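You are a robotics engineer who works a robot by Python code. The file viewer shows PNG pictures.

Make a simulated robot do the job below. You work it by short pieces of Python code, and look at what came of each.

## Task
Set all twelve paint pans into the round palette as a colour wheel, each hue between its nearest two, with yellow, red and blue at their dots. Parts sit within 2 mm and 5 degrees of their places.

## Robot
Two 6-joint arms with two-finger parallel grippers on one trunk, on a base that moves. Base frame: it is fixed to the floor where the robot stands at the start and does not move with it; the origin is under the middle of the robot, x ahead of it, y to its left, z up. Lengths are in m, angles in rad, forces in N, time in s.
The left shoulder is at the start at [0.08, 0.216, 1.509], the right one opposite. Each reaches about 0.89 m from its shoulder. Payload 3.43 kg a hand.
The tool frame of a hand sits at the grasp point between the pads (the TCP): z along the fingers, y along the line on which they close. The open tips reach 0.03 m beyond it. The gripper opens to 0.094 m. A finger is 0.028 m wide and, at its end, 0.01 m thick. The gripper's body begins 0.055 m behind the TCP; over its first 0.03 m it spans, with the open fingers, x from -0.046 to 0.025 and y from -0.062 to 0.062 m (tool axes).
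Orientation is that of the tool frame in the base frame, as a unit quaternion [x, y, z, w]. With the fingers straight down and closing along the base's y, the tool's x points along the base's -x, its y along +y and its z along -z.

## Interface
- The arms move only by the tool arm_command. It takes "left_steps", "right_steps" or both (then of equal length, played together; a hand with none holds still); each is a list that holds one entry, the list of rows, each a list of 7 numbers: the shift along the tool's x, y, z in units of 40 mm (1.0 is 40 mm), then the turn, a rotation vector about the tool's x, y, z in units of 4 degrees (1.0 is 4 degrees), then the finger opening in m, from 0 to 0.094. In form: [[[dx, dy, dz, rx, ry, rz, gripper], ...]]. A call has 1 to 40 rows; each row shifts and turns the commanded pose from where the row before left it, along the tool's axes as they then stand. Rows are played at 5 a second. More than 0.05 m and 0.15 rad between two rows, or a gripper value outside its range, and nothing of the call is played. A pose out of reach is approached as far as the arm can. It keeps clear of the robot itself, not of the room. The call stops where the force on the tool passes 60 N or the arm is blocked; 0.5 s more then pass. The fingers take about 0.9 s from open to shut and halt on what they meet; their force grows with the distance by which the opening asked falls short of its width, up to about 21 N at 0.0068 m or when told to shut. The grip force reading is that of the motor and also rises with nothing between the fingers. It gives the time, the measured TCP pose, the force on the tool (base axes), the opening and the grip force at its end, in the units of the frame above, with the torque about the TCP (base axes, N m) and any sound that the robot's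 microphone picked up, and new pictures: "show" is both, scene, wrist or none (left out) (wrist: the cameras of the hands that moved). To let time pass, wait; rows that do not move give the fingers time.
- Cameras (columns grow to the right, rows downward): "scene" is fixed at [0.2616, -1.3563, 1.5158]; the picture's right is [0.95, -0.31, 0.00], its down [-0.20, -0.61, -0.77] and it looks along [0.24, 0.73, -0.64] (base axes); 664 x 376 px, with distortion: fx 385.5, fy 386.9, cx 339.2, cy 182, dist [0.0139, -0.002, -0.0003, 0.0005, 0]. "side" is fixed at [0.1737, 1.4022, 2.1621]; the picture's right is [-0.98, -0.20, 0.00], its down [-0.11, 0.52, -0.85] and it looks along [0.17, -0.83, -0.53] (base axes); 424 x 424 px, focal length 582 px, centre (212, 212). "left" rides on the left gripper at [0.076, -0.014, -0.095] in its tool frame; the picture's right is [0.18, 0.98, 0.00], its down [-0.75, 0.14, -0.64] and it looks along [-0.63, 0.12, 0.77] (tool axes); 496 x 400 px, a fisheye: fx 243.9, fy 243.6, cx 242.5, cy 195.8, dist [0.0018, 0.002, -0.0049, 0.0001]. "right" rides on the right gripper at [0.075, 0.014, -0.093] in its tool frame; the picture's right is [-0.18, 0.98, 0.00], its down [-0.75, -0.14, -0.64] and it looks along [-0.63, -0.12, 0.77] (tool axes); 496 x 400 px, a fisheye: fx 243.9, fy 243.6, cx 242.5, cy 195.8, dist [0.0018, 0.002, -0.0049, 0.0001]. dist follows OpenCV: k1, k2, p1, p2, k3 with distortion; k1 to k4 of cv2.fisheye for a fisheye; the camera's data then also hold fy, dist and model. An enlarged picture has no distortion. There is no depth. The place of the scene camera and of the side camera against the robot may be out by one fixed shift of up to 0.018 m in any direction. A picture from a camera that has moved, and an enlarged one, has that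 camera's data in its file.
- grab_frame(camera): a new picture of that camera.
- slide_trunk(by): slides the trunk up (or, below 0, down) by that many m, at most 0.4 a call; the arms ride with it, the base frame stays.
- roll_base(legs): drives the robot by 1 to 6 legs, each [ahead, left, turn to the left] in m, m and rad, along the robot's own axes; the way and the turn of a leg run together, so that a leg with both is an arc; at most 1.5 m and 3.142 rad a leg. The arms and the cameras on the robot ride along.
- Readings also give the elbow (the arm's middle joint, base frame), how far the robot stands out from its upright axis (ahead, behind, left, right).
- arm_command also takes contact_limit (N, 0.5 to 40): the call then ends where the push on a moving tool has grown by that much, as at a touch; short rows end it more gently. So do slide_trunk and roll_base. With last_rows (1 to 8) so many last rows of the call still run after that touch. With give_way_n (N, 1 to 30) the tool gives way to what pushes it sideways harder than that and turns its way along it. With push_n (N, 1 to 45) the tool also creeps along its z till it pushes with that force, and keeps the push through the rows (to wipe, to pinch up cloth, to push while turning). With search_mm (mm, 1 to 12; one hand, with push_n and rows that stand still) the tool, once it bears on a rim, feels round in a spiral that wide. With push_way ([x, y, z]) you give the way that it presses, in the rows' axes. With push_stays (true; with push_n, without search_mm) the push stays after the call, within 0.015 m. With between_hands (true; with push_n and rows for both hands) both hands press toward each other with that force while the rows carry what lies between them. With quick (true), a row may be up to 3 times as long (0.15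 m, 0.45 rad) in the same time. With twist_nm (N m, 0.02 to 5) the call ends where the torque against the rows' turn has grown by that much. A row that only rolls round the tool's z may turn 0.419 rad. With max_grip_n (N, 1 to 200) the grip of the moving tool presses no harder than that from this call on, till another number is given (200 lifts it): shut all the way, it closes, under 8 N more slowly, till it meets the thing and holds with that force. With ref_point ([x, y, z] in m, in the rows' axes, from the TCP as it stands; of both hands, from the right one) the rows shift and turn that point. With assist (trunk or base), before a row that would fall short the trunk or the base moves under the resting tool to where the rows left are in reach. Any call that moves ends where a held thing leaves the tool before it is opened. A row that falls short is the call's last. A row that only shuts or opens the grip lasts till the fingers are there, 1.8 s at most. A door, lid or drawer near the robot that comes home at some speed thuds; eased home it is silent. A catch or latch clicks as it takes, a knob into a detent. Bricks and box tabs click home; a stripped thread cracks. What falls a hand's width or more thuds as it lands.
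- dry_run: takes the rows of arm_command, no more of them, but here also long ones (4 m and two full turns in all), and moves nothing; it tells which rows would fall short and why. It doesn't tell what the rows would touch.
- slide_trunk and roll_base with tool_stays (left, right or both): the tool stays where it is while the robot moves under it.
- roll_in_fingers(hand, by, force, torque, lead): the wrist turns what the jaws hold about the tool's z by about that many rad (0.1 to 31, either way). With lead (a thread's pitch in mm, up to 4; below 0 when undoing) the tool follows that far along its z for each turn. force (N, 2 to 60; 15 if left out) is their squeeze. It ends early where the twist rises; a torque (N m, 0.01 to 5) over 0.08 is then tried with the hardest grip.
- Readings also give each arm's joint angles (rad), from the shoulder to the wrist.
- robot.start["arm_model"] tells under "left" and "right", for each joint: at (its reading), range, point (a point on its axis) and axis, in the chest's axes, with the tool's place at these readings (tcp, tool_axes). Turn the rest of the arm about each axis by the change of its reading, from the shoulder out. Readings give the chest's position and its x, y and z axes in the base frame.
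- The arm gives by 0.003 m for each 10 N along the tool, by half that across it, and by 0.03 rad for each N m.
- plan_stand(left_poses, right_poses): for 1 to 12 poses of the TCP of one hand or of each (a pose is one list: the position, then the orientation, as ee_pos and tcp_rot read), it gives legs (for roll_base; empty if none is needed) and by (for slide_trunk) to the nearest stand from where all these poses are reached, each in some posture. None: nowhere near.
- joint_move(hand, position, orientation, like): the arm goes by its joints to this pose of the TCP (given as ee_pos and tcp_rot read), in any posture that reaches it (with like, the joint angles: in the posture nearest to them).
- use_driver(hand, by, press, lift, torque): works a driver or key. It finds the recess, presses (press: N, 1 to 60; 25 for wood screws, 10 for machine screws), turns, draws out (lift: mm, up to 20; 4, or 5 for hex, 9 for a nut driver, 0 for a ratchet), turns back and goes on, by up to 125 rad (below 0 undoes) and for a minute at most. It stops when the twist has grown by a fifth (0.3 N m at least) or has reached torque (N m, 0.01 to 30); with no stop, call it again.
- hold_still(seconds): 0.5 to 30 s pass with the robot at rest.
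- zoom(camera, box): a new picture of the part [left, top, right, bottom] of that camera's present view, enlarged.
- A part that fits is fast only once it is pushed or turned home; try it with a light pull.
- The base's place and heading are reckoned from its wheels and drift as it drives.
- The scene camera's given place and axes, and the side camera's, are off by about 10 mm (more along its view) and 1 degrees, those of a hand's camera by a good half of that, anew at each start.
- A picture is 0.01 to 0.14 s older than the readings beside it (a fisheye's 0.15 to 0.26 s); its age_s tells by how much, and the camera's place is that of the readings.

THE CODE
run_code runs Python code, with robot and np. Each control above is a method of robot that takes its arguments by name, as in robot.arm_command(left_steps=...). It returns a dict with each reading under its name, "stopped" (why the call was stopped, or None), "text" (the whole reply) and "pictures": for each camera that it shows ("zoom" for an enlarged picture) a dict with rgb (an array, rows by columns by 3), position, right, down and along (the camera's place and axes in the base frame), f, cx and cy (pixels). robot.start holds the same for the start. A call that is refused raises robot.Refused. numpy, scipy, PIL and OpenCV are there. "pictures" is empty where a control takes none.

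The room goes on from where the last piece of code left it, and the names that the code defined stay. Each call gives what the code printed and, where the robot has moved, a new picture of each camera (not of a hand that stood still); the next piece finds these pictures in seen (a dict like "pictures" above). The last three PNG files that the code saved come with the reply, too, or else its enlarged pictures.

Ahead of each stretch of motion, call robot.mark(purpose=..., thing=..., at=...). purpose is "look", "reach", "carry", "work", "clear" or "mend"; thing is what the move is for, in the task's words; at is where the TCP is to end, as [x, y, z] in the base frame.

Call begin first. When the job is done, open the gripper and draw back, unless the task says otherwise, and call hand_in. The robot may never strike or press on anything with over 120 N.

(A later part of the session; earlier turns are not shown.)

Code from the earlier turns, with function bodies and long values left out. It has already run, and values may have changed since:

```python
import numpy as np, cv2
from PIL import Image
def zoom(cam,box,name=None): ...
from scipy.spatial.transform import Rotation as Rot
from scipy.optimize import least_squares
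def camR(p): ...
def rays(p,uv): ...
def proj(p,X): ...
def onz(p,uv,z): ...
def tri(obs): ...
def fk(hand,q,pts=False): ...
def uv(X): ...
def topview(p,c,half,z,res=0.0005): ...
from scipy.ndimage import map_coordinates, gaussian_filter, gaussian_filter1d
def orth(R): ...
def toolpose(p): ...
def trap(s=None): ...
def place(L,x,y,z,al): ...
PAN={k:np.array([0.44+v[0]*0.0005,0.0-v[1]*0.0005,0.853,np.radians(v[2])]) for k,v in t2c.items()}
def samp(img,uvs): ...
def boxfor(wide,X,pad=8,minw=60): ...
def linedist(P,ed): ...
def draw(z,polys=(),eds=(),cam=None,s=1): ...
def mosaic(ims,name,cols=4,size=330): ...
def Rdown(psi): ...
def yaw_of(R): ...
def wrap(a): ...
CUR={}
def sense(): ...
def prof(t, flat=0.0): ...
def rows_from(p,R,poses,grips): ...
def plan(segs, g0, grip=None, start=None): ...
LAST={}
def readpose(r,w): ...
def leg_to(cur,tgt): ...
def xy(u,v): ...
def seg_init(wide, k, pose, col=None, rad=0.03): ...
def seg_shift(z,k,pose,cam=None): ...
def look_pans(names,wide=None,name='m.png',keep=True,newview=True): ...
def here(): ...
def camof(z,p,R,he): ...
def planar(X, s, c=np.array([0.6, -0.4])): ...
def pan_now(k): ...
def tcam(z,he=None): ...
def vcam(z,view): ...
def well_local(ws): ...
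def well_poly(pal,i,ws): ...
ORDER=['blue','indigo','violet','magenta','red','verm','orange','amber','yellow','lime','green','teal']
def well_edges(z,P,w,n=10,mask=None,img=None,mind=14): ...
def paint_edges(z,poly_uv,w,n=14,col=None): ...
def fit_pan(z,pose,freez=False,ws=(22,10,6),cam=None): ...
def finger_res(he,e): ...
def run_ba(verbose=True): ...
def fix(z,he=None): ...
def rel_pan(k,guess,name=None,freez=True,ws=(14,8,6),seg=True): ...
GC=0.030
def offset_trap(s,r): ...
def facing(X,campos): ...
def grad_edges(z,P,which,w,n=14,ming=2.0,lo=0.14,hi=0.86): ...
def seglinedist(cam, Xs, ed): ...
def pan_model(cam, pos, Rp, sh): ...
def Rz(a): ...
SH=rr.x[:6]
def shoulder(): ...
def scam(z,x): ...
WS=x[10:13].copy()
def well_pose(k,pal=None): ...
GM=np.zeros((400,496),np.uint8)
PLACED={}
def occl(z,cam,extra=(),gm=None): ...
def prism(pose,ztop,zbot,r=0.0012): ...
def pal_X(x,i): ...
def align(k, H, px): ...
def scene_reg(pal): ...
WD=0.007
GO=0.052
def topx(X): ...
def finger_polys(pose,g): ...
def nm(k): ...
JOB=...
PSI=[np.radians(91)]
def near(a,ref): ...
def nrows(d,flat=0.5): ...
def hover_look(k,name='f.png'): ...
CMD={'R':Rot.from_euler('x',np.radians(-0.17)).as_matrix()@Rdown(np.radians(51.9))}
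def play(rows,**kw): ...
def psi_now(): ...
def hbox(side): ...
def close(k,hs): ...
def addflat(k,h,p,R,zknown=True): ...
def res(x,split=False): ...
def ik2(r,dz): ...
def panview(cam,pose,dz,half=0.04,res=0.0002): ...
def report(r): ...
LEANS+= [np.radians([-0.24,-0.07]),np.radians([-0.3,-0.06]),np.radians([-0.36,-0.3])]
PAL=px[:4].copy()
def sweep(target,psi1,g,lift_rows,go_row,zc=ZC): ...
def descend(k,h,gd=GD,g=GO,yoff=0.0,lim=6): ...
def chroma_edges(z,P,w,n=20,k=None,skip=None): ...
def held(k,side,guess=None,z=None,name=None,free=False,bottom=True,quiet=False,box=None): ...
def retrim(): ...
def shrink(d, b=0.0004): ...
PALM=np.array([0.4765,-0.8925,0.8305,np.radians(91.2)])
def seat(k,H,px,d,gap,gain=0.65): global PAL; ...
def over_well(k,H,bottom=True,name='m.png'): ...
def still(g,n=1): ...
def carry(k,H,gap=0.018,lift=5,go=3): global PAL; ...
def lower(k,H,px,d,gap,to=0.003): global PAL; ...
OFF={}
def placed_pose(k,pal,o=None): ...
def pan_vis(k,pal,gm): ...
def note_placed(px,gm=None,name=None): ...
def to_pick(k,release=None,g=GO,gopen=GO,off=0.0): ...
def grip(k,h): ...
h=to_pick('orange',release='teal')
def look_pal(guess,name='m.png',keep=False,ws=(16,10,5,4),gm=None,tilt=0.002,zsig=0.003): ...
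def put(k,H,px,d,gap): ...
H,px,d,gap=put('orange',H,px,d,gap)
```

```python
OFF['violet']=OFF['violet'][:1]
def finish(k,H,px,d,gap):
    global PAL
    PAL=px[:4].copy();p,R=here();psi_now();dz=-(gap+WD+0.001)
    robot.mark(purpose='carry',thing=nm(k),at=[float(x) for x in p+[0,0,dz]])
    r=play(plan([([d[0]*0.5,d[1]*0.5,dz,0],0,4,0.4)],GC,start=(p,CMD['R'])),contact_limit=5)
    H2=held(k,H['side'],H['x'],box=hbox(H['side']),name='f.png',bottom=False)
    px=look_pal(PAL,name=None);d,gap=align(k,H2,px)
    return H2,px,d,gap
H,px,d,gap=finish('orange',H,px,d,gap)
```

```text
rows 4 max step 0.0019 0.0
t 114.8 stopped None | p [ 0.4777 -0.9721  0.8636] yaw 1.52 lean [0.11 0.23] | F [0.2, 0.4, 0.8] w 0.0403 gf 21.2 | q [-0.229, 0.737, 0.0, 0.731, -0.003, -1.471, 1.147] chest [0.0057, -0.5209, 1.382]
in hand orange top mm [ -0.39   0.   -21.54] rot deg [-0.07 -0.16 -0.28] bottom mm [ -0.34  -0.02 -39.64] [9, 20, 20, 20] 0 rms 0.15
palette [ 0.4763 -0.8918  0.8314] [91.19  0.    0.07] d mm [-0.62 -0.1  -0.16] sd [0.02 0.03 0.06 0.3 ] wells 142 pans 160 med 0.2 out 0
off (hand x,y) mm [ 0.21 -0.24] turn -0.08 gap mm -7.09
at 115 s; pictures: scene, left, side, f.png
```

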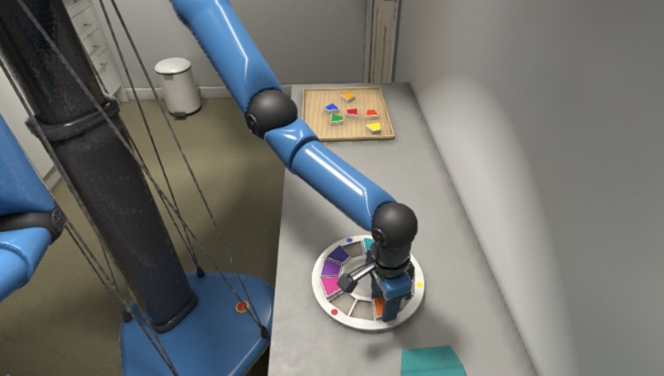

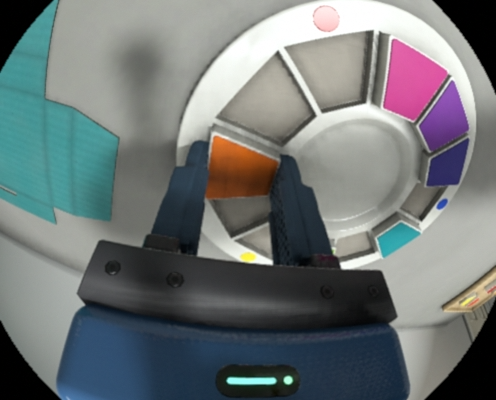

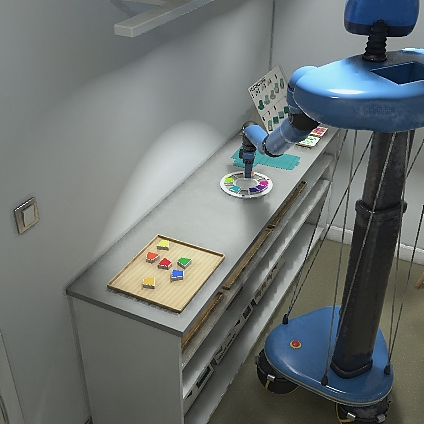

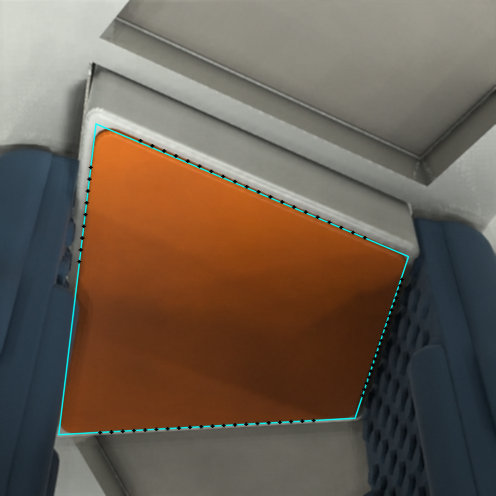

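```python
PLACED['orange']=None
def note_placed_ok():
    for k in OFF: OFF[k]=[o for o in OFF[k] if abs(o[2]-0.0109)<0.00045] or OFF[k]
def grip(k,h):
    hs=descend(k,h,gd=0.007)
    assert LAST['stopped'] is None and np.abs(hs['x'][:2]).max()<0.003 and hs['rms']<1
    H=close(k,hs);assert 0.0393<LAST['left_grip_width']<0.0412
    return H
h=to_pick('green',release='orange')
H=grip('green',h)
H,px,d,gap=carry('green',H);note_placed(px);note_placed_ok()
```

```text
t 115.7 stopped None | p [ 0.4777 -0.9724  0.8632] yaw 1.51 lean [0.1  0.23] | F [0.1, -0.3, 0.4] w 0.0521 gf 0.0 | q [-0.229, 0.738, 0.0, 0.73, -0.003, -1.47, 1.147] chest [0.0058, -0.5211, 1.3819]
rows 24 bow 0.04 max step 0.0448 0.074
t 120.7 stopped None | p [ 0.6116 -0.2599  0.8843] yaw 70.03 lean [ 0.33 -0.15] | F [-0.1, -0.6, 0.8] w 0.0521 gf 0.0 | q [1.34, 0.22, 0.0, 1.635, 0.003, -1.852, 0.771] chest [0.0058, -0.5209, 1.3819]
in hand green top mm [ -0.78   1.23 -43.19] rot deg [ 0.06 -0.01  0.16] bottom mm [ -0.78   1.25 -61.29] [20, 20, 20, 20] 0 rms 0.11
vs known place mm [-0.36 -0.2   0.97]
rows 6 max step 0.0048 0.002
t 122.4 stopped None | p [ 0.6101 -0.2605  0.8643] yaw 69.96 lean [ 0.21 -0.08] | F [0.6, 0.8, 0.0] w 0.0521 gf 0.0 | q [1.344, 0.208, 0.0, 1.588, 0.003, -1.792, 0.768] chest [0.0058, -0.5208, 1.3819]
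in hand green top mm [ -0.17  -0.63 -23.55] rot deg [ 0.02 -0.12  0.15] bottom mm [ -0.13  -0.62 -41.65] [20, 20, 20, 20] 0 rms 0.12
t 123.4 stopped None | p [ 0.6113 -0.2609  0.8646] yaw 70.49 lean [ 0.24 -0.04] | F [-0.2, 0.8, 0.1] w 0.0404 gf 20.6 | q [1.342, 0.208, 0.0, 1.588, 0.003, -1.794, 0.778] chest [0.0059, -0.5208, 1.3819]
in hand green top mm [ -0.04   0.02 -23.39] rot deg [ 0.03 -0.03 -0.34] bottom mm [ -0.03   0.03 -41.49] [20, 20, 10, 20] 0 rms 0.14
rows 25 bow 0.02 max step 0.0366 0.138
t 128.7 stopped None | p [ 0.5436 -0.8505  0.8864] yaw -58.59 lean [0.28 0.1 ] | F [0.1, 0.7, -0.5] w 0.0404 gf 21.5 | q [-0.01, 0.468, 0.0, 1.278, -0.005, -1.742, -0.124] chest [0.0059, -0.521, 1.3819]
landed off mm [-0.12  0.33 -2.26]
in hand green top mm [  0.14  -0.02 -23.73] rot deg [ 0.17 -0.07 -0.36] bottom mm [  0.16   0.03 -41.83] [20, 20, 10, 20] 20 rms 0.22
palette [ 0.4752 -0.8929  0.8311] [91.14  0.05 -0.1 ] d mm [-1.3  -0.43  0.63] sd [0.02 0.03 0.06 0.23] wells 158 pans 188 med 0.23 out 0
off (hand x,y) mm [-0.15 -1.66] turn 0.14 gap mm 14.78
placed violet radial,tangential,height mm [ 0.07  0.55 10.56] turn -0.15 [20, 20, 20, 20] 0.08
placed magenta radial,tangential,height mm [ 0.75 -0.08 10.39] turn -0.04 [20, 20, 20, 20] 0.15
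placed orange radial,tangential,height mm [-0.59 -0.07 11.19] turn -0.02 [20, 20, 20, 20] 0.19
at 129 s; pictures: scene, left, side, f.png, m.png
```

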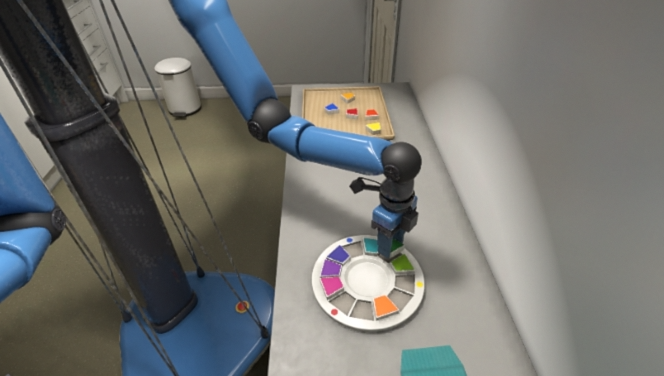

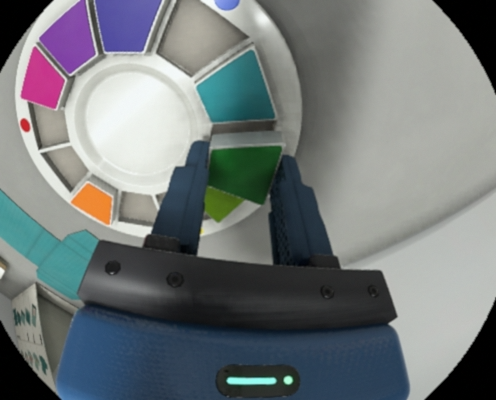

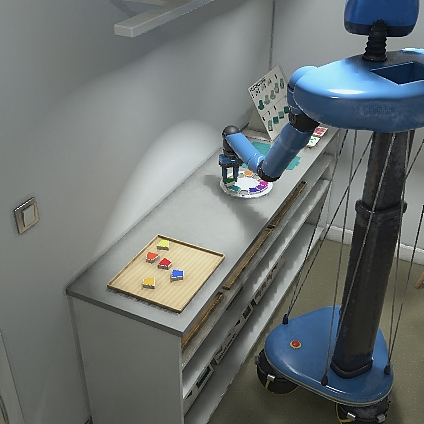

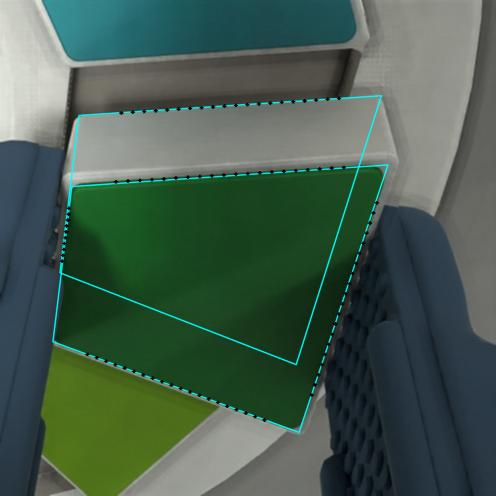

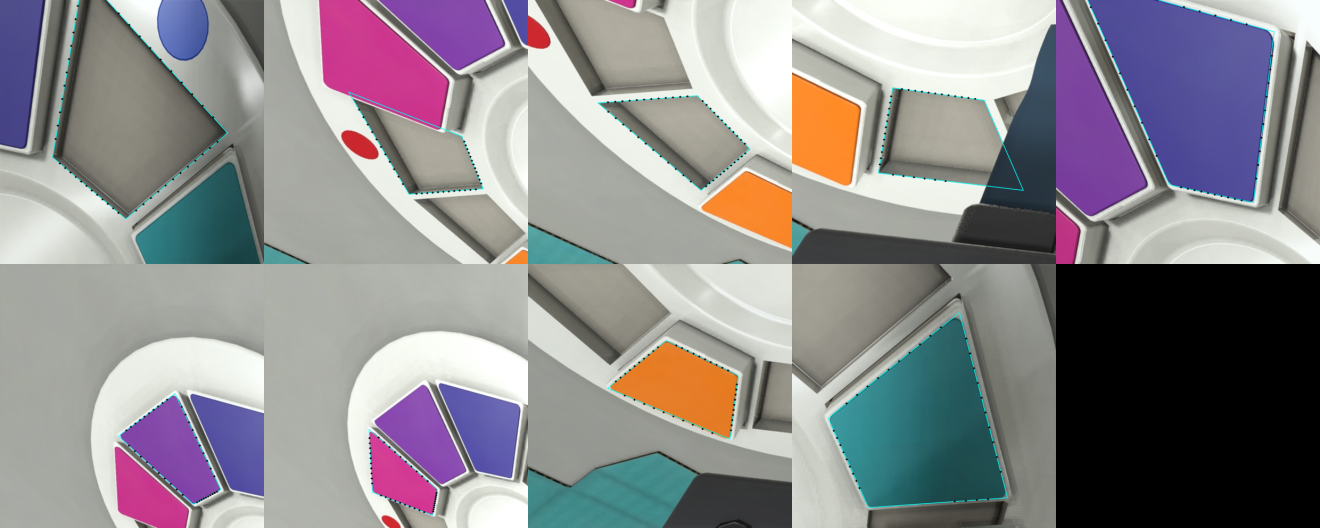

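```python
def put(k,H,px,d,gap):
    H,px,d,gap=lower(k,H,px,shrink(d),gap);note_placed(px);note_placed_ok()
    if np.hypot(d[0],d[1])<0.0015: H,px,d,gap=seat(k,H,px,d,gap,gain=0.75)
    return H,px,d,gap
H,px,d,gap=put('green',H,px,d,gap)
```

```text
rows 5 max step 0.0046 0.001
t 130.2 stopped None | p [ 0.5442 -0.8506  0.8761] yaw -58.62 lean [0.33 0.09] | F [-0.1, -0.2, 0.3] w 0.0404 gf 20.9 | q [-0.01, 0.466, 0.0, 1.244, -0.005, -1.709, -0.122] chest [0.0059, -0.521, 1.3819]
in hand green top mm [  0.11  -0.03 -23.68] rot deg [ 0.15  0.01 -0.31] bottom mm [  0.11   0.02 -41.78] [20, 20, 10, 20] 20 rms 0.18
palette [ 0.4755 -0.8929  0.8307] [91.21  0.08 -0.03] d mm [ 0.31  0.07 -0.39] sd [0.02 0.03 0.06 0.24] wells 152 pans 184 med 0.24 out 0
off (hand x,y) mm [-0.04 -1.2 ] turn 0.11 gap mm 4.04
placed magenta radial,tangential,height mm [ 0.72 -0.08 10.37] turn -0.04 [20, 20, 20, 20] 0.14
placed orange radial,tangential,height mm [-0.7  -0.07 11.25] turn -0.03 [20, 20, 20, 20] 0.24
rows 7 max step 0.0023 0.001
t 132.2 stopped stopped in row 7 (left hand): the force on the tool changed by as much as was asked; the commanded pose now lies on the row's line, as far along as the tool got | p [ 0.5418 -0.8519  0.8643] yaw -58.61 lean [0.24 0.13] | F [-0.2, 0.6, 0.5] w 0.0404 gf 20.6 | q [-0.014, 0.466, 0.0, 1.211, -0.005, -1.676, -0.119] chest [0.0057, -0.5208, 1.3819]
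in hand green top mm [  0.06  -0.05 -23.52] rot deg [ 0.03  0.03 -0.36] bottom mm [  0.05  -0.04 -41.62] [20, 20, 10, 20] 0 rms 0.12
palette [ 0.4754 -0.8926  0.8309] [91.19  0.07 -0.02] d mm [-0.13  0.22  0.15] sd [0.02 0.03 0.05 0.24] wells 147 pans 163 med 0.24 out 0
off (hand x,y) mm [-0.1   0.45] turn 0.15 gap mm -7.07
at 132 s; pictures: scene, left, side, f.png
```

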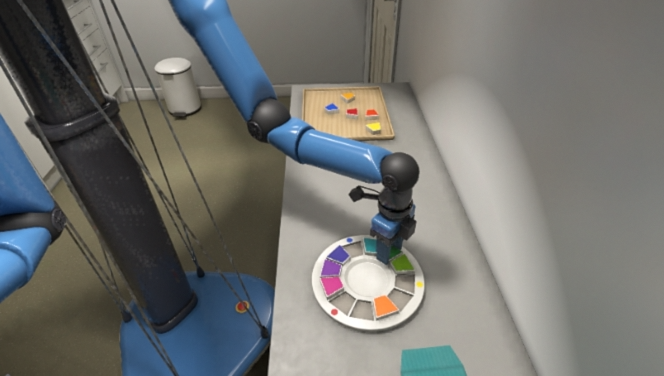

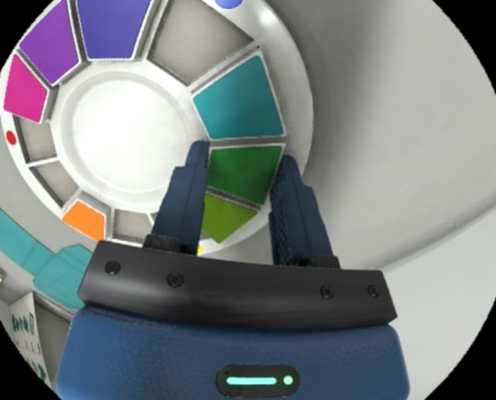

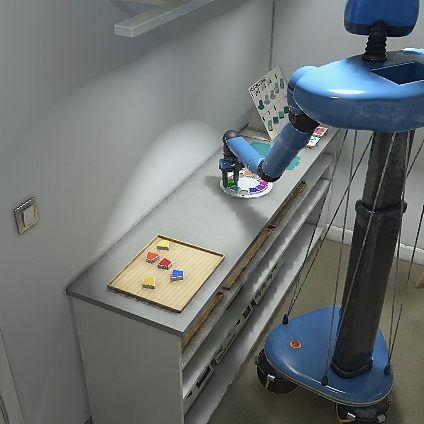

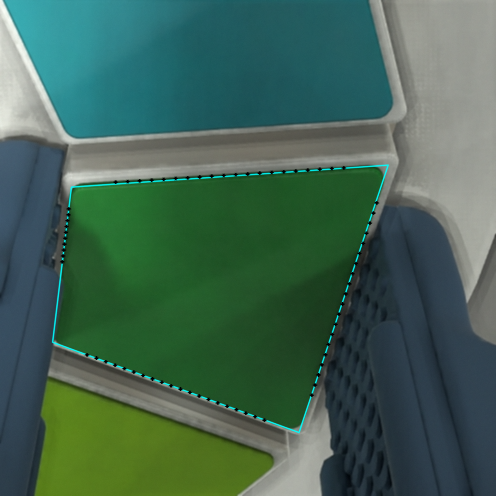

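```python
PLACED['green']=None
PALM=np.array([0.4757,-0.8925,0.8310,np.radians(91.2)])
h=to_pick('blue',release='green')
H=grip('blue',h)
H,px,d,gap=carry('blue',H);note_placed(px);note_placed_ok()
```

```text
t 132.9 stopped None | p [ 0.5418 -0.8521  0.8638] yaw -58.61 lean [0.22 0.15] | F [-0.7, -0.8, 0.4] w 0.052 gf 0.0 | q [-0.014, 0.466, 0.0, 1.21, -0.005, -1.676, -0.119] chest [0.0059, -0.5211, 1.3819]
rows 22 bow 0.02 max step 0.0457 0.022
t 138.0 stopped None | p [ 0.6145 -0.1838  0.885 ] yaw -77.67 lean [0.46 0.21] | F [-0.2, 0.3, -0.9] w 0.052 gf 0.0 | q [1.484, 0.33, 0.0, 1.482, 0.002, -1.803, -1.948] chest [0.0058, -0.5208, 1.3819]
in hand blue top mm [ -0.29  -0.9  -44.07] rot deg [-0.15 -0.1   0.19] bottom mm [ -0.26  -0.94 -62.17] [20, 20, 20, 20] 0 rms 0.17
vs known place mm [-0.55  0.29  0.61]
rows 6 max step 0.005 0.002
t 139.5 stopped None | p [ 0.6135 -0.1835  0.8636] yaw -77.6 lean [0.37 0.2 ] | F [-0.2, 0.1, -0.2] w 0.052 gf 0.0 | q [1.485, 0.323, 0.0, 1.426, 0.002, -1.742, -1.95] chest [0.0059, -0.5208, 1.3819]
in hand blue top mm [  0.54  -0.41 -24.63] rot deg [-0.27 -0.28  0.11] bottom mm [  0.63  -0.49 -42.73] [20, 20, 20, 20] 0 rms 0.19
t 140.5 stopped None | p [ 0.6136 -0.1836  0.8638] yaw -77.6 lean [0.36 0.21] | F [-0.6, 0.1, 0.5] w 0.0403 gf 21.1 | q [1.485, 0.323, 0.0, 1.426, 0.002, -1.742, -1.948] chest [0.0059, -0.5208, 1.3819]
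in hand blue top mm [  0.6   -0.04 -23.45] rot deg [-0.23 -0.47 -0.29] bottom mm [  0.74  -0.11 -41.55] [20, 20, 9, 20] 0 rms 0.22
rows 23 bow 0.06 max step 0.0451 0.093
t 145.6 stopped None | p [ 0.4739 -0.8136  0.8878] yaw 1.13 lean [0.31 0.24] | F [-0.4, 0.5, -1.0] w 0.0403 gf 21.4 | q [-0.084, 0.258, 0.0, 1.597, -0.007, -1.854, 0.99] chest [0.0058, -0.521, 1.3819]
landed off mm [ 0.51 -0.58 -1.94]
in hand blue top mm [  0.79   0.   -23.64] rot deg [-0.13 -0.16 -0.23] bottom mm [  0.84  -0.04 -41.74] [20, 20, 9, 20] 20 rms 0.18
palette [ 0.4754 -0.8928  0.8304] [91.13 -0.    0.1 ] d mm [-0.28 -0.34 -0.59] sd [0.04 0.05 0.06 0.44] wells 146 pans 170 med 0.15 out 0
off (hand x,y) mm [-1.02  0.16] turn 0.34 gap mm 16.45
placed indigo radial,tangential,height mm [-0.45  0.3  11.07] turn 0.15 [20, 20, 19, 11] 0.13
placed violet radial,tangential,height mm [ 0.01  0.44 11.07] turn -0.1 [20, 20, 20, 20] 0.12
placed orange radial,tangential,height mm [-0.05 -0.17 10.73] turn -0.01 [20, 20, 20, 20] 0.18
at 146 s; pictures: scene, left, side, f.png, m.png
```

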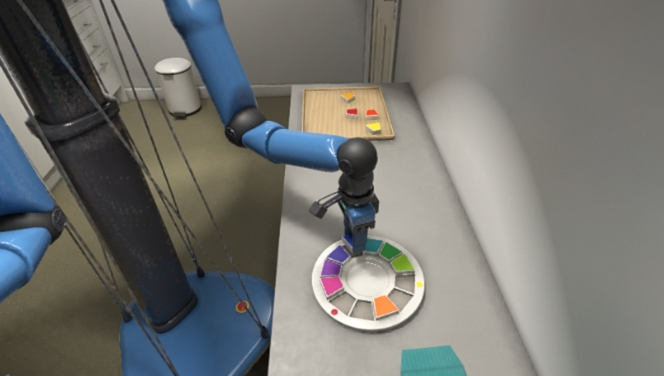

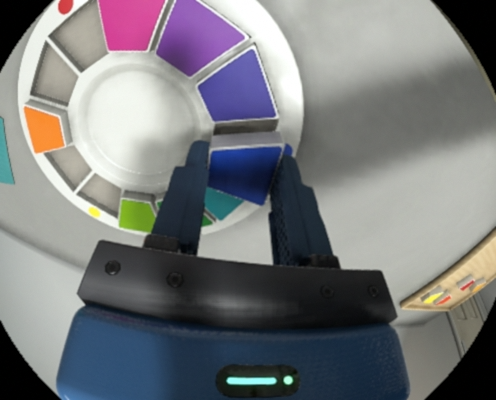

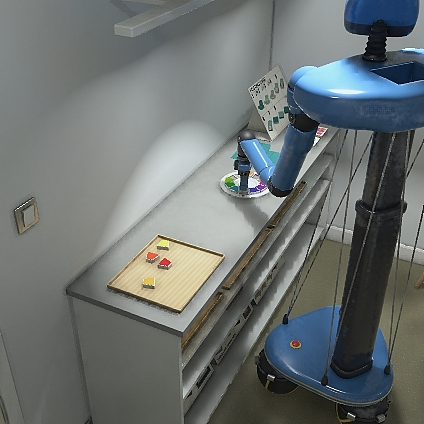

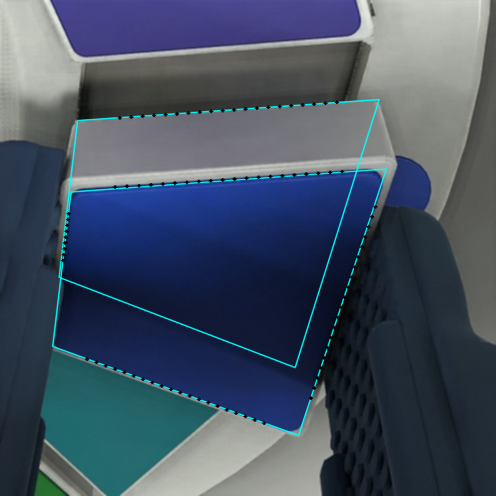

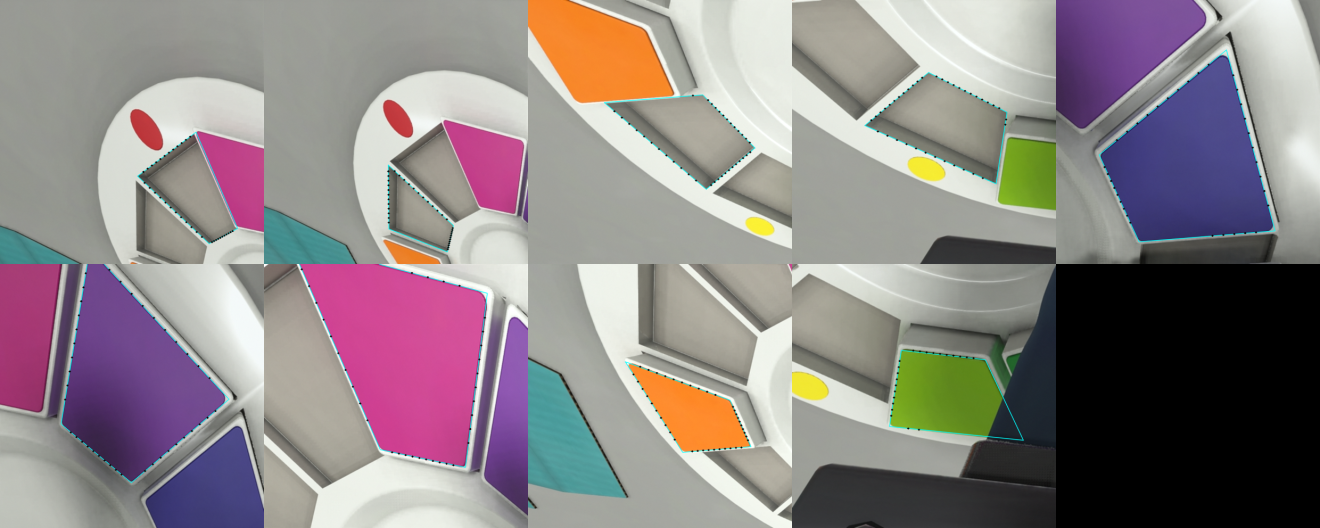

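```python
def retrim():
    l=np.mean(LEANS[-5:],0)*0.55;psi=yaw_of(CMD['R']);psi+=0.2*wrap(yaw_of(here()[1])-psi)
    CMD['R']=Rot.from_rotvec([l[1],-l[0],0]).as_matrix()@Rdown(psi)
H,px,d,gap=put('blue',H,px,d,gap)
```

```text
rows 5 max step 0.0052 0.002
t 147.0 stopped None | p [ 0.4731 -0.8132  0.8759] yaw 1.68 lean [0.38 0.16] | F [-0.4, -0.2, -0.3] w 0.0403 gf 21.0 | q [-0.086, 0.251, 0.0, 1.564, -0.007, -1.813, 1.002] chest [0.0059, -0.521, 1.3819]
in hand blue top mm [  0.75  -0.01 -23.57] rot deg [-0.16 -0.05 -0.19] bottom mm [  0.77  -0.06 -41.67] [20, 20, 9, 20] 0 rms 0.16
palette [ 0.476  -0.8926  0.8318] [91.23 -0.05  0.05] d mm [0.59 0.26 1.43] sd [0.04 0.05 0.06 0.46] wells 146 pans 158 med 0.14 out 0
off (hand x,y) mm [0.35 0.56] turn -0.16 gap mm 2.24
placed violet radial,tangential,height mm [ 0.02  0.5  10.97] turn -0.11 [20, 20, 20, 20] 0.13
placed orange radial,tangential,height mm [-0.16 -0.22 10.83] turn 0.01 [20, 20, 20, 20] 0.19
rows 7 max step 0.0019 0.001
t 148.6 stopped None | p [ 0.4721 -0.8142  0.8641] yaw 1.61 lean [0.33 0.17] | F [0.1, 0.5, 1.5] w 0.0403 gf 21.3 | q [-0.086, 0.248, 0.0, 1.538, -0.007, -1.785, 1.002] chest [0.0057, -0.5208, 1.382]
in hand blue top mm [  0.78  -0.01 -23.54] rot deg [-0.21 -0.18 -0.21] bottom mm [  0.84  -0.08 -41.64] [20, 20, 9, 20] 0 rms 0.17
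palette [ 0.4758 -0.8932  0.8304] [91.18 -0.05  0.09] d mm [-0.22 -0.57 -1.47] sd [0.04 0.05 0.05 0.45] wells 143 pans 141 med 0.14 out 0
off (hand x,y) mm [0.25 0.18] turn -0.16 gap mm -6.41
at 149 s; pictures: scene, left, side, f.png
```

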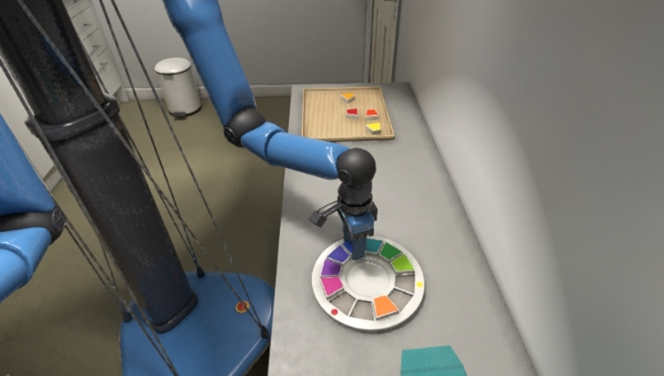

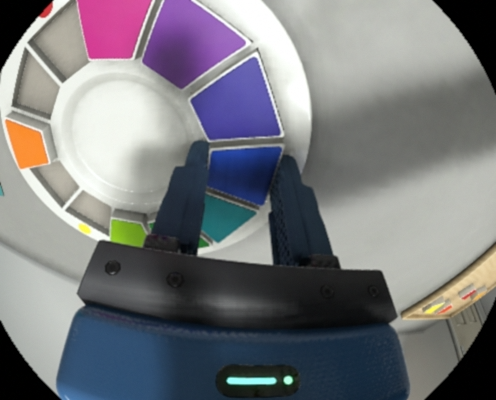

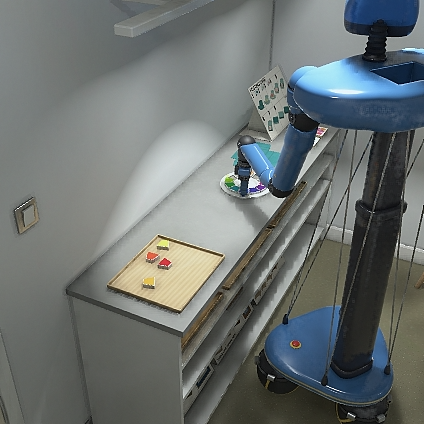

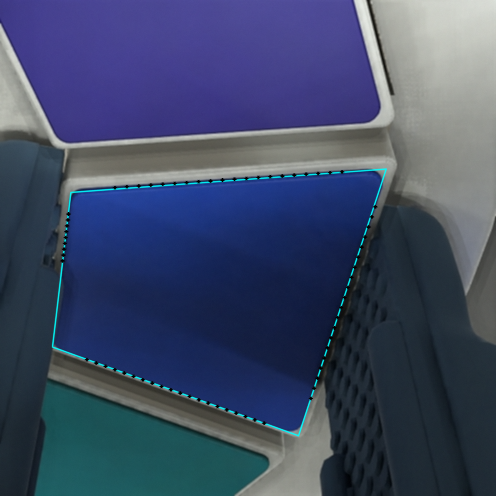

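```python
PLACED['blue']=None
h=to_pick('red',release='blue')
H=grip('red',h)
H,px,d,gap=carry('red',H);note_placed(px);note_placed_ok()
```

```text
t 149.4 stopped None | p [ 0.4724 -0.8136  0.8636] yaw 1.55 lean [0.25 0.36] | F [-0.4, 0.5, 0.2] w 0.0523 gf 0.0 | q [-0.086, 0.25, 0.0, 1.534, -0.007, -1.784, 1.002] chest [0.0059, -0.5211, 1.3819]
rows 21 bow 0.03 max step 0.0442 0.087
t 153.9 stopped None | p [ 0.6751 -0.2357  0.8854] yaw 71.07 lean [-0.12  0.07] | F [0.1, -1.2, 0.1] w 0.0523 gf 0.0 | q [1.328, 0.414, 0.0, 1.353, 0.0, -1.768, 0.801] chest [0.0059, -0.5208, 1.3819]
in hand red top mm [  0.22   1.28 -43.44] rot deg [-0.05 -0.01  0.12] bottom mm [  0.22   1.27 -61.54] [20, 20, 20, 20] 0 rms 0.1
vs known place mm [-0.6   0.78  1.31]
rows 6 max step 0.0049 0.001
t 155.5 stopped None | p [ 0.6737 -0.235   0.8622] yaw 71.01 lean [-0.09  0.05] | F [-0.3, -0.6, 0.4] w 0.0523 gf 0.1 | q [1.332, 0.408, 0.0, 1.29, 0.0, -1.702, 0.798] chest [0.0059, -0.5208, 1.3819]
in hand red top mm [ -0.28  -0.61 -22.16] rot deg [-0.1  -0.08  0.12] bottom mm [ -0.26  -0.64 -40.26] [20, 20, 20, 20] 0 rms 0.11
t 156.3 stopped None | p [ 0.6733 -0.2354  0.8637] yaw 70.93 lean [-0.07 -0.02] | F [-0.2, 0.5, -0.4] w 0.0401 gf 21.0 | q [1.33, 0.408, 0.0, 1.293, 0.0, -1.703, 0.798] chest [0.0059, -0.5208, 1.3819]
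in hand red top mm [ -0.03  -0.   -21.87] rot deg [-0.03 -0.05 -0.23] bottom mm [ -0.01  -0.01 -39.97] [8, 20, 20, 20] 0 rms 0.11
rows 26 bow 0.04 max step 0.0442 0.133
t 161.8 stopped None | p [ 0.4077 -0.9324  0.8877] yaw -58.76 lean [-0.13  0.2 ] | F [0.7, -0.1, -1.1] w 0.0401 gf 20.6 | q [-0.316, 0.485, 0.0, 1.251, 0.0, -1.74, 0.18] chest [0.0059, -0.521, 1.3819]
landed off mm [ 1.    0.81 -0.39]
in hand red top mm [  0.08  -0.02 -22.01] rot deg [-0.05 -0.24 -0.23] bottom mm [  0.15  -0.04 -40.11] [8, 20, 20, 20] 20 rms 0.12
palette [ 0.4767 -0.8916  0.8305] [91.21 -0.05  0.17] d mm [ 1.    0.91 -0.51] sd [0.08 0.05 0.08 0.55] wells 32 pans 274 med 0.1 out 0
off (hand x,y) mm [-0.08  0.1 ] turn 0.24 gap mm 17.98
placed lime radial,tangential,height mm [ 0.24 -0.43 10.89] turn 0.19 [20, 20, 20, 20] 0.16
placed indigo radial,tangential,height mm [-0.45  0.27 10.9 ] turn 0.14 [20, 20, 20, 20] 0.06
placed violet radial,tangential,height mm [ 0.07  0.56 11.02] turn -0.12 [20, 20, 20, 20] 0.06
placed magenta radial,tangential,height mm [ 0.43 -0.48 11.02] turn 0.03 [20, 11, 18, 20] 0.04
placed teal radial,tangential,height mm [ 0.51 -0.64 10.57] turn -0.17 [20, 20, 20, 20] 0.21
placed green radial,tangential,height mm [-0.12 -0.4  10.74] turn -0.01 [20, 20, 20, 20] 0.2
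placed blue radial,tangential,height mm [-0.04  0.46 10.88] turn 0.06 [20, 20, 20, 20] 0.04
at 162 s; pictures: scene, left, side, f.png, m.png
```

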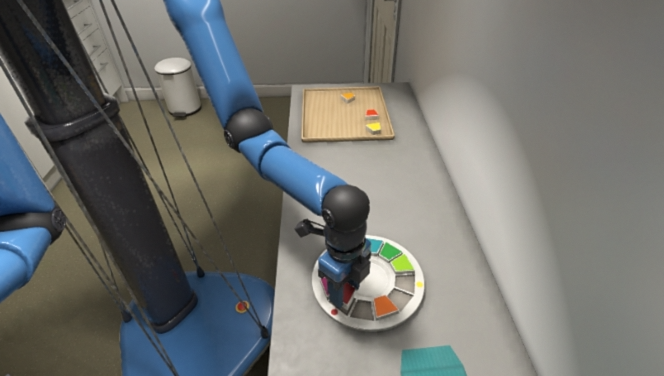

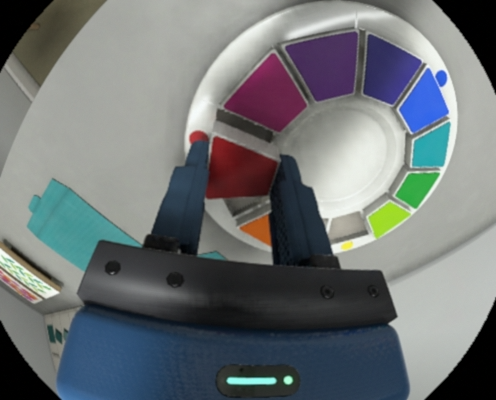

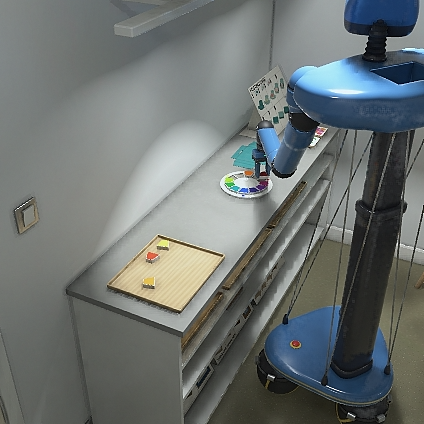

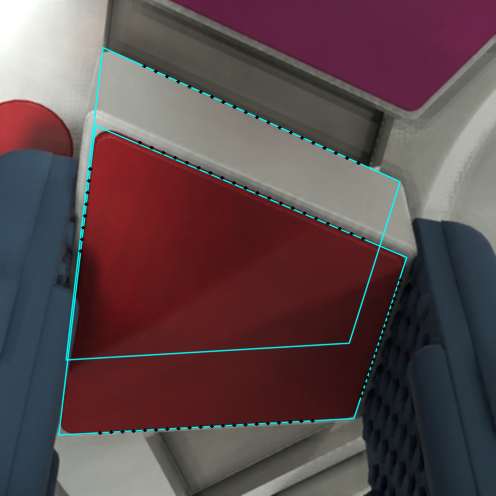

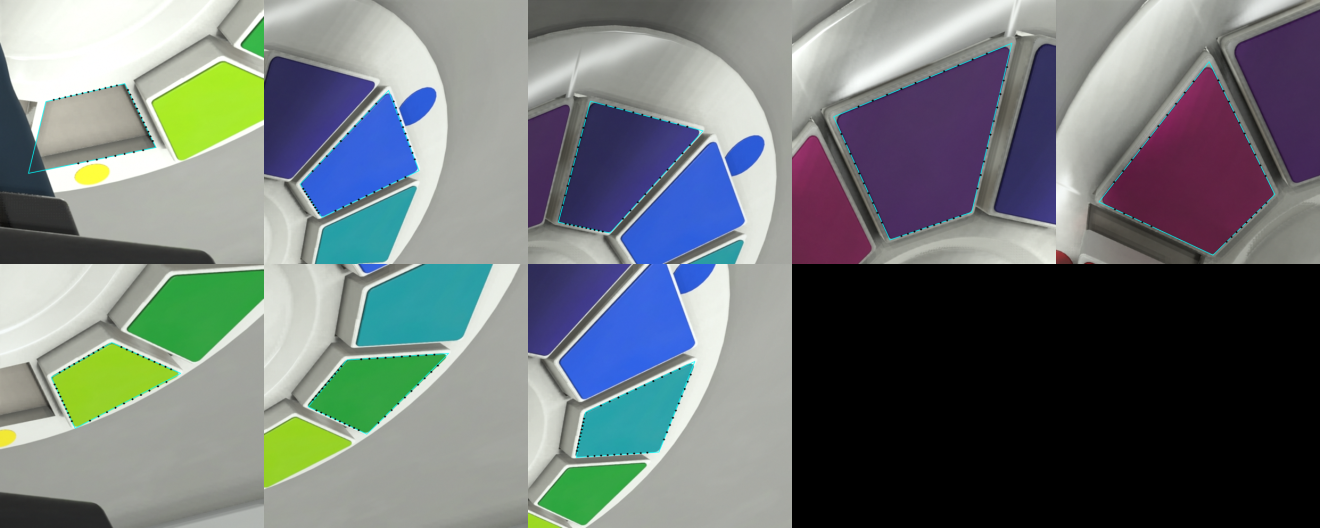

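```python
H,px,d,gap=put('red',H,px,d,gap)
```

```text
rows 5 max step 0.0058 0.002
t 163.3 stopped None | p [ 0.4074 -0.9334  0.8726] yaw -58.69 lean [-0.03  0.16] | F [-0.8, -0.9, -0.3] w 0.0401 gf 21.2 | q [-0.318, 0.483, 0.0, 1.203, 0.0, -1.691, 0.182] chest [0.0059, -0.5211, 1.3819]
in hand red top mm [  0.06  -0.02 -21.98] rot deg [-0.04 -0.19 -0.22] bottom mm [  0.12  -0.04 -40.08] [8, 20, 20, 20] 20 rms 0.16
palette [ 0.4762 -0.8926  0.8309] [91.15 -0.07  0.05] d mm [-0.46 -1.04  0.42] sd [0.08 0.05 0.08 0.54] wells 32 pans 270 med 0.13 out 0
off (hand x,y) mm [0.21 0.1 ] turn 0.14 gap mm 1.74
placed lime radial,tangential,height mm [ 0.14 -0.47 10.88] turn 0.2 [20, 20, 20, 20] 0.17
placed indigo radial,tangential,height mm [-0.44  0.29 10.85] turn 0.1 [20, 20, 20, 20] 0.03
placed violet radial,tangential,height mm [ 0.11  0.6  11.07] turn -0.12 [20, 20, 20, 20] 0.04
placed teal radial,tangential,height mm [ 0.52 -0.67 10.57] turn -0.17 [20, 20, 20, 20] 0.21
placed green radial,tangential,height mm [-0.16 -0.38 10.72] turn -0.04 [20, 20, 20, 20] 0.22
placed blue radial,tangential,height mm [ 0.05  0.13 10.61] turn 0.21 [20, 20, 20, 20] 0.09
rows 7 max step 0.0019 0.001
t 165.1 stopped None | p [ 0.4077 -0.9324  0.8628] yaw -58.64 lean [ 0.17 -0.07] | F [1.8, -2.5, 2.6] w 0.0401 gf 21.1 | q [-0.318, 0.48, 0.0, 1.182, -0.002, -1.662, 0.185] chest [0.0058, -0.5211, 1.3819]
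in hand red top mm [  0.04  -0.03 -21.92] rot deg [-0.06 -0.04 -0.22] bottom mm [  0.06  -0.05 -40.02] [8, 20, 20, 20] 0 rms 0.13
palette [ 0.4768 -0.8922  0.8313] [91.2  -0.13  0.  ] d mm [0.58 0.41 0.39] sd [0.08 0.05 0.07 0.56] wells 28 pans 267 med 0.14 out 0
off (hand x,y) mm [0.54 0.37] turn 0.06 gap mm -7.11
at 165 s; pictures: scene, left, side, f.png
```

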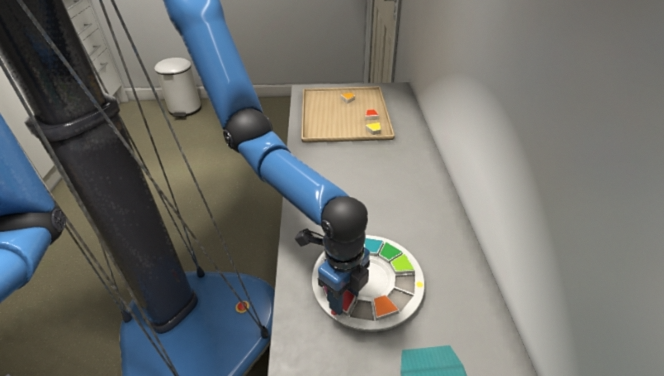

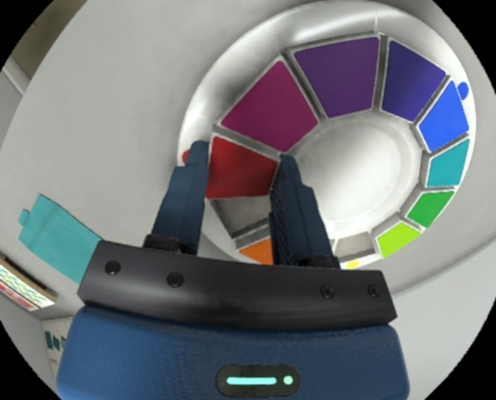

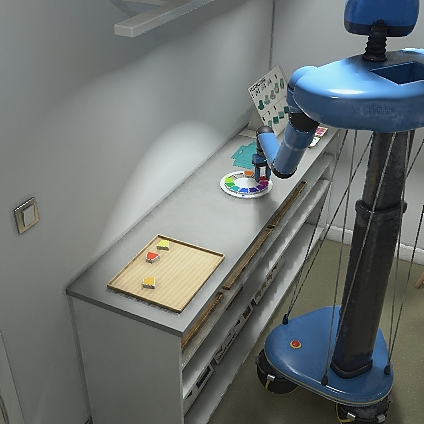

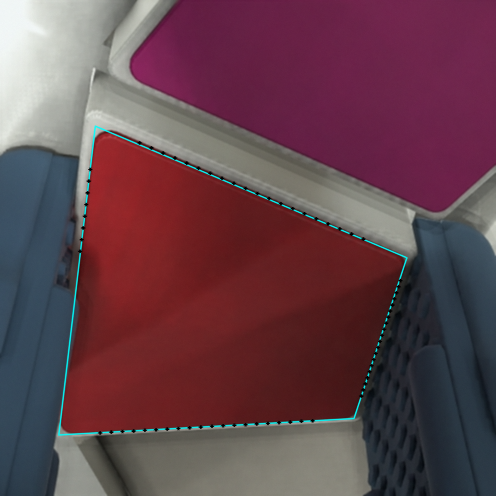

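```python
PLACED['red']=None
h=to_pick('verm',release='red')
H=grip('verm',h)
H,px,d,gap=carry('verm',H);note_placed(px);note_placed_ok()
```

```text
t 166.3 stopped None | p [ 0.4066 -0.9336  0.8624] yaw -58.57 lean [0.14 0.13] | F [0.5, -0.4, 0.2] w 0.052 gf 0.2 | q [-0.318, 0.483, 0.0, 1.176, -0.002, -1.662, 0.185] chest [0.0058, -0.5211, 1.3819]
rows 25 bow 0.0 max step 0.0438 0.047
t 171.6 stopped None | p [ 0.7362 -0.2651  0.8802] yaw -12.93 lean [-0.01 -0.05] | F [-0.1, 0.2, 0.0] w 0.052 gf 0.1 | q [1.232, 0.567, 0.0, 1.094, 0.0, -1.66, -0.569] chest [0.0058, -0.5209, 1.3819]
in hand verm top mm [ -1.1    1.11 -40.07] rot deg [ 0.01  0.17 -0.09] bottom mm [ -1.15   1.11 -58.17] [20, 20, 20, 20] 0 rms 0.13
vs known place mm [-0.61  0.98  0.84]
rows 6 max step 0.0041 0.001
t 173.3 stopped None | p [ 0.735  -0.2637  0.8663] yaw -13.02 lean [ 0.05 -0.07] | F [0.0, 0.0, 0.7] w 0.052 gf 0.0 | q [1.236, 0.569, 0.0, 1.037, 0.0, -1.607, -0.572] chest [0.0059, -0.5208, 1.3819]
in hand verm top mm [ -0.03  -0.36 -24.33] rot deg [ 0.01  0.03 -0.02] bottom mm [ -0.04  -0.36 -42.43] [20, 20, 20, 20] 0 rms 0.14
t 174.1 stopped None | p [ 0.7351 -0.2637  0.8659] yaw -13.01 lean [ 0.04 -0.07] | F [0.8, -0.6, -0.1] w 0.0401 gf 21.2 | q [1.236, 0.569, 0.0, 1.035, 0.0, -1.606, -0.572] chest [0.0059, -0.5208, 1.3819]
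in hand verm top mm [  0.1   -0.06 -23.69] rot deg [-0.03 -0.05 -0.18] bottom mm [  0.12  -0.07 -41.79] [9, 20, 17, 20] 0 rms 0.18
rows 26 bow 0.0 max step 0.0446 0.016
t 179.6 stopped None | p [ 0.4371 -0.9621  0.8895] yaw -28.92 lean [-0.1   0.11] | F [-0.6, 0.1, -1.3] w 0.0401 gf 21.2 | q [-0.286, 0.611, 0.0, 1.042, 0.002, -1.656, 0.672] chest [0.0059, -0.5211, 1.3819]
landed off mm [-0.26  0.05 -0.53]
in hand verm top mm [  0.29  -0.   -23.91] rot deg [ 0.01 -0.06 -0.11] bottom mm [  0.31  -0.   -42.01] [9, 20, 20, 20] 20 rms 0.23
palette [ 0.4772 -0.8926  0.8316] [91.2  -0.09  0.05] d mm [ 1.47 -0.09  0.64] sd [0.09 0.07 0.1  0.76] wells 0 pans 300 med 0.11 out 0
off (hand x,y) mm [1.53 0.71] turn 0.27 gap mm 16.6
placed indigo radial,tangential,height mm [-0.53  0.21 10.87] turn 0.14 [20, 20, 20, 20] 0.1
placed violet radial,tangential,height mm [-0.02  0.57 10.93] turn -0.14 [20, 20, 20, 20] 0.11
placed magenta radial,tangential,height mm [ 0.44 -0.32 10.97] turn 0.02 [20, 20, 20, 20] 0.08
placed teal radial,tangential,height mm [ 0.89 -0.63 10.37] turn -0.18 [20, 20, 20, 20] 0.1
placed green radial,tangential,height mm [-0.12 -0.32 10.77] turn 0.02 [20, 20, 20, 20] 0.1
placed blue radial,tangential,height mm [ 0.13  0.19 10.67] turn 0.3 [20, 20, 20, 20] 0.13
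at 180 s; pictures: scene, left, side, f.png, m.png
```

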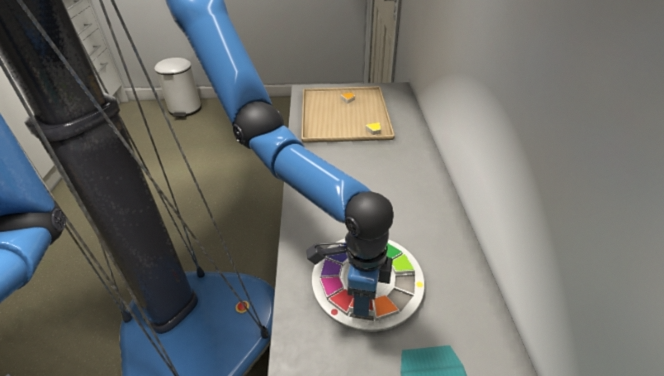

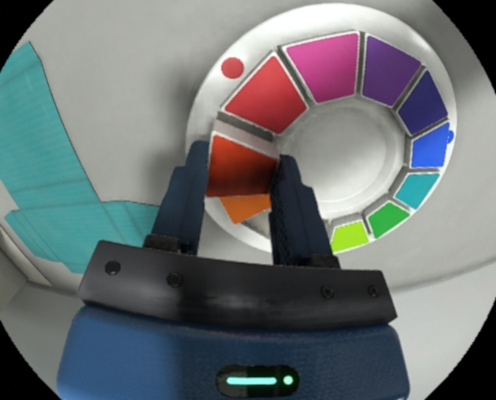

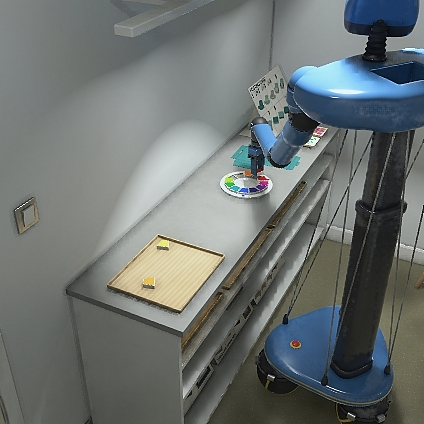

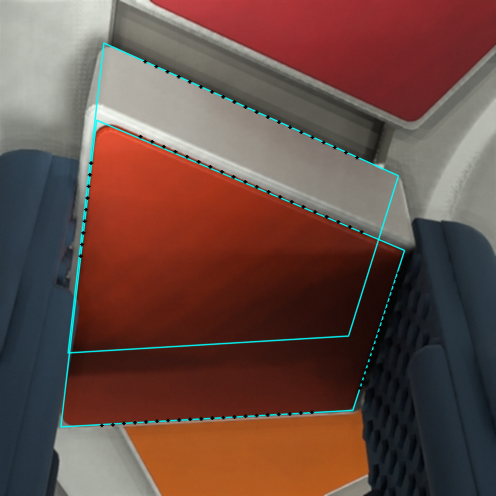

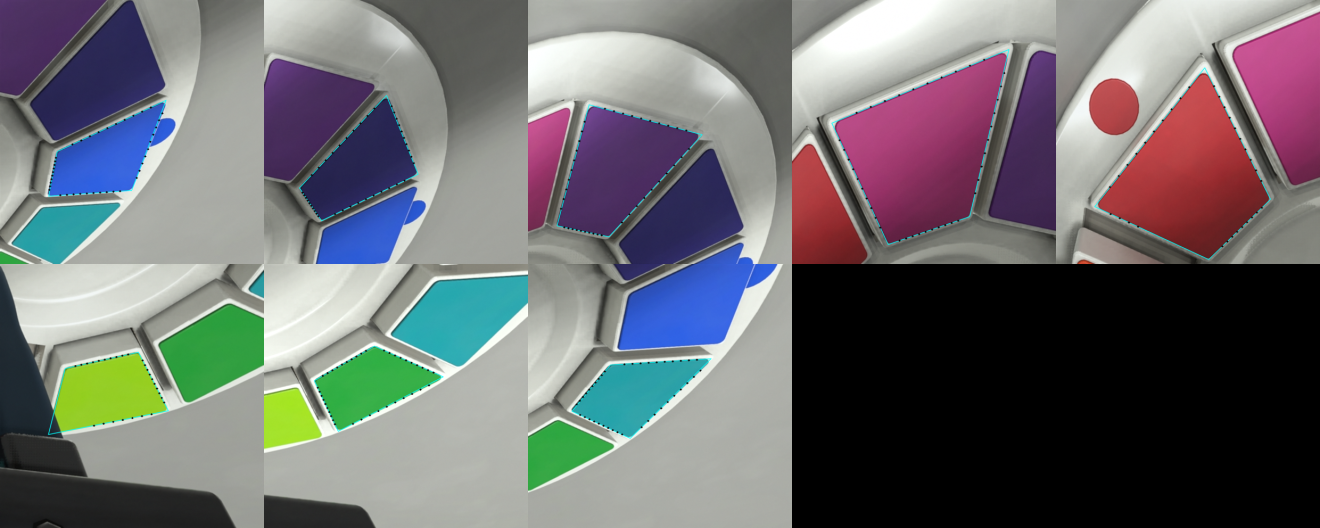

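```python
def check_well(k,H,px):
    z=H['z'];cam=fix(z);X=pal_X(px,ORDER.index(k));ims=draw(z,[X],s=2)
    Image.fromarray(np.vstack([ims[:440],cv2.resize(z['rgb'],None,fx=2,fy=2,interpolation=cv2.INTER_CUBIC)[:440]])).save('m.png')
check_well('verm',H,px)
```

```text
at 180 s; pictures: m.png
```

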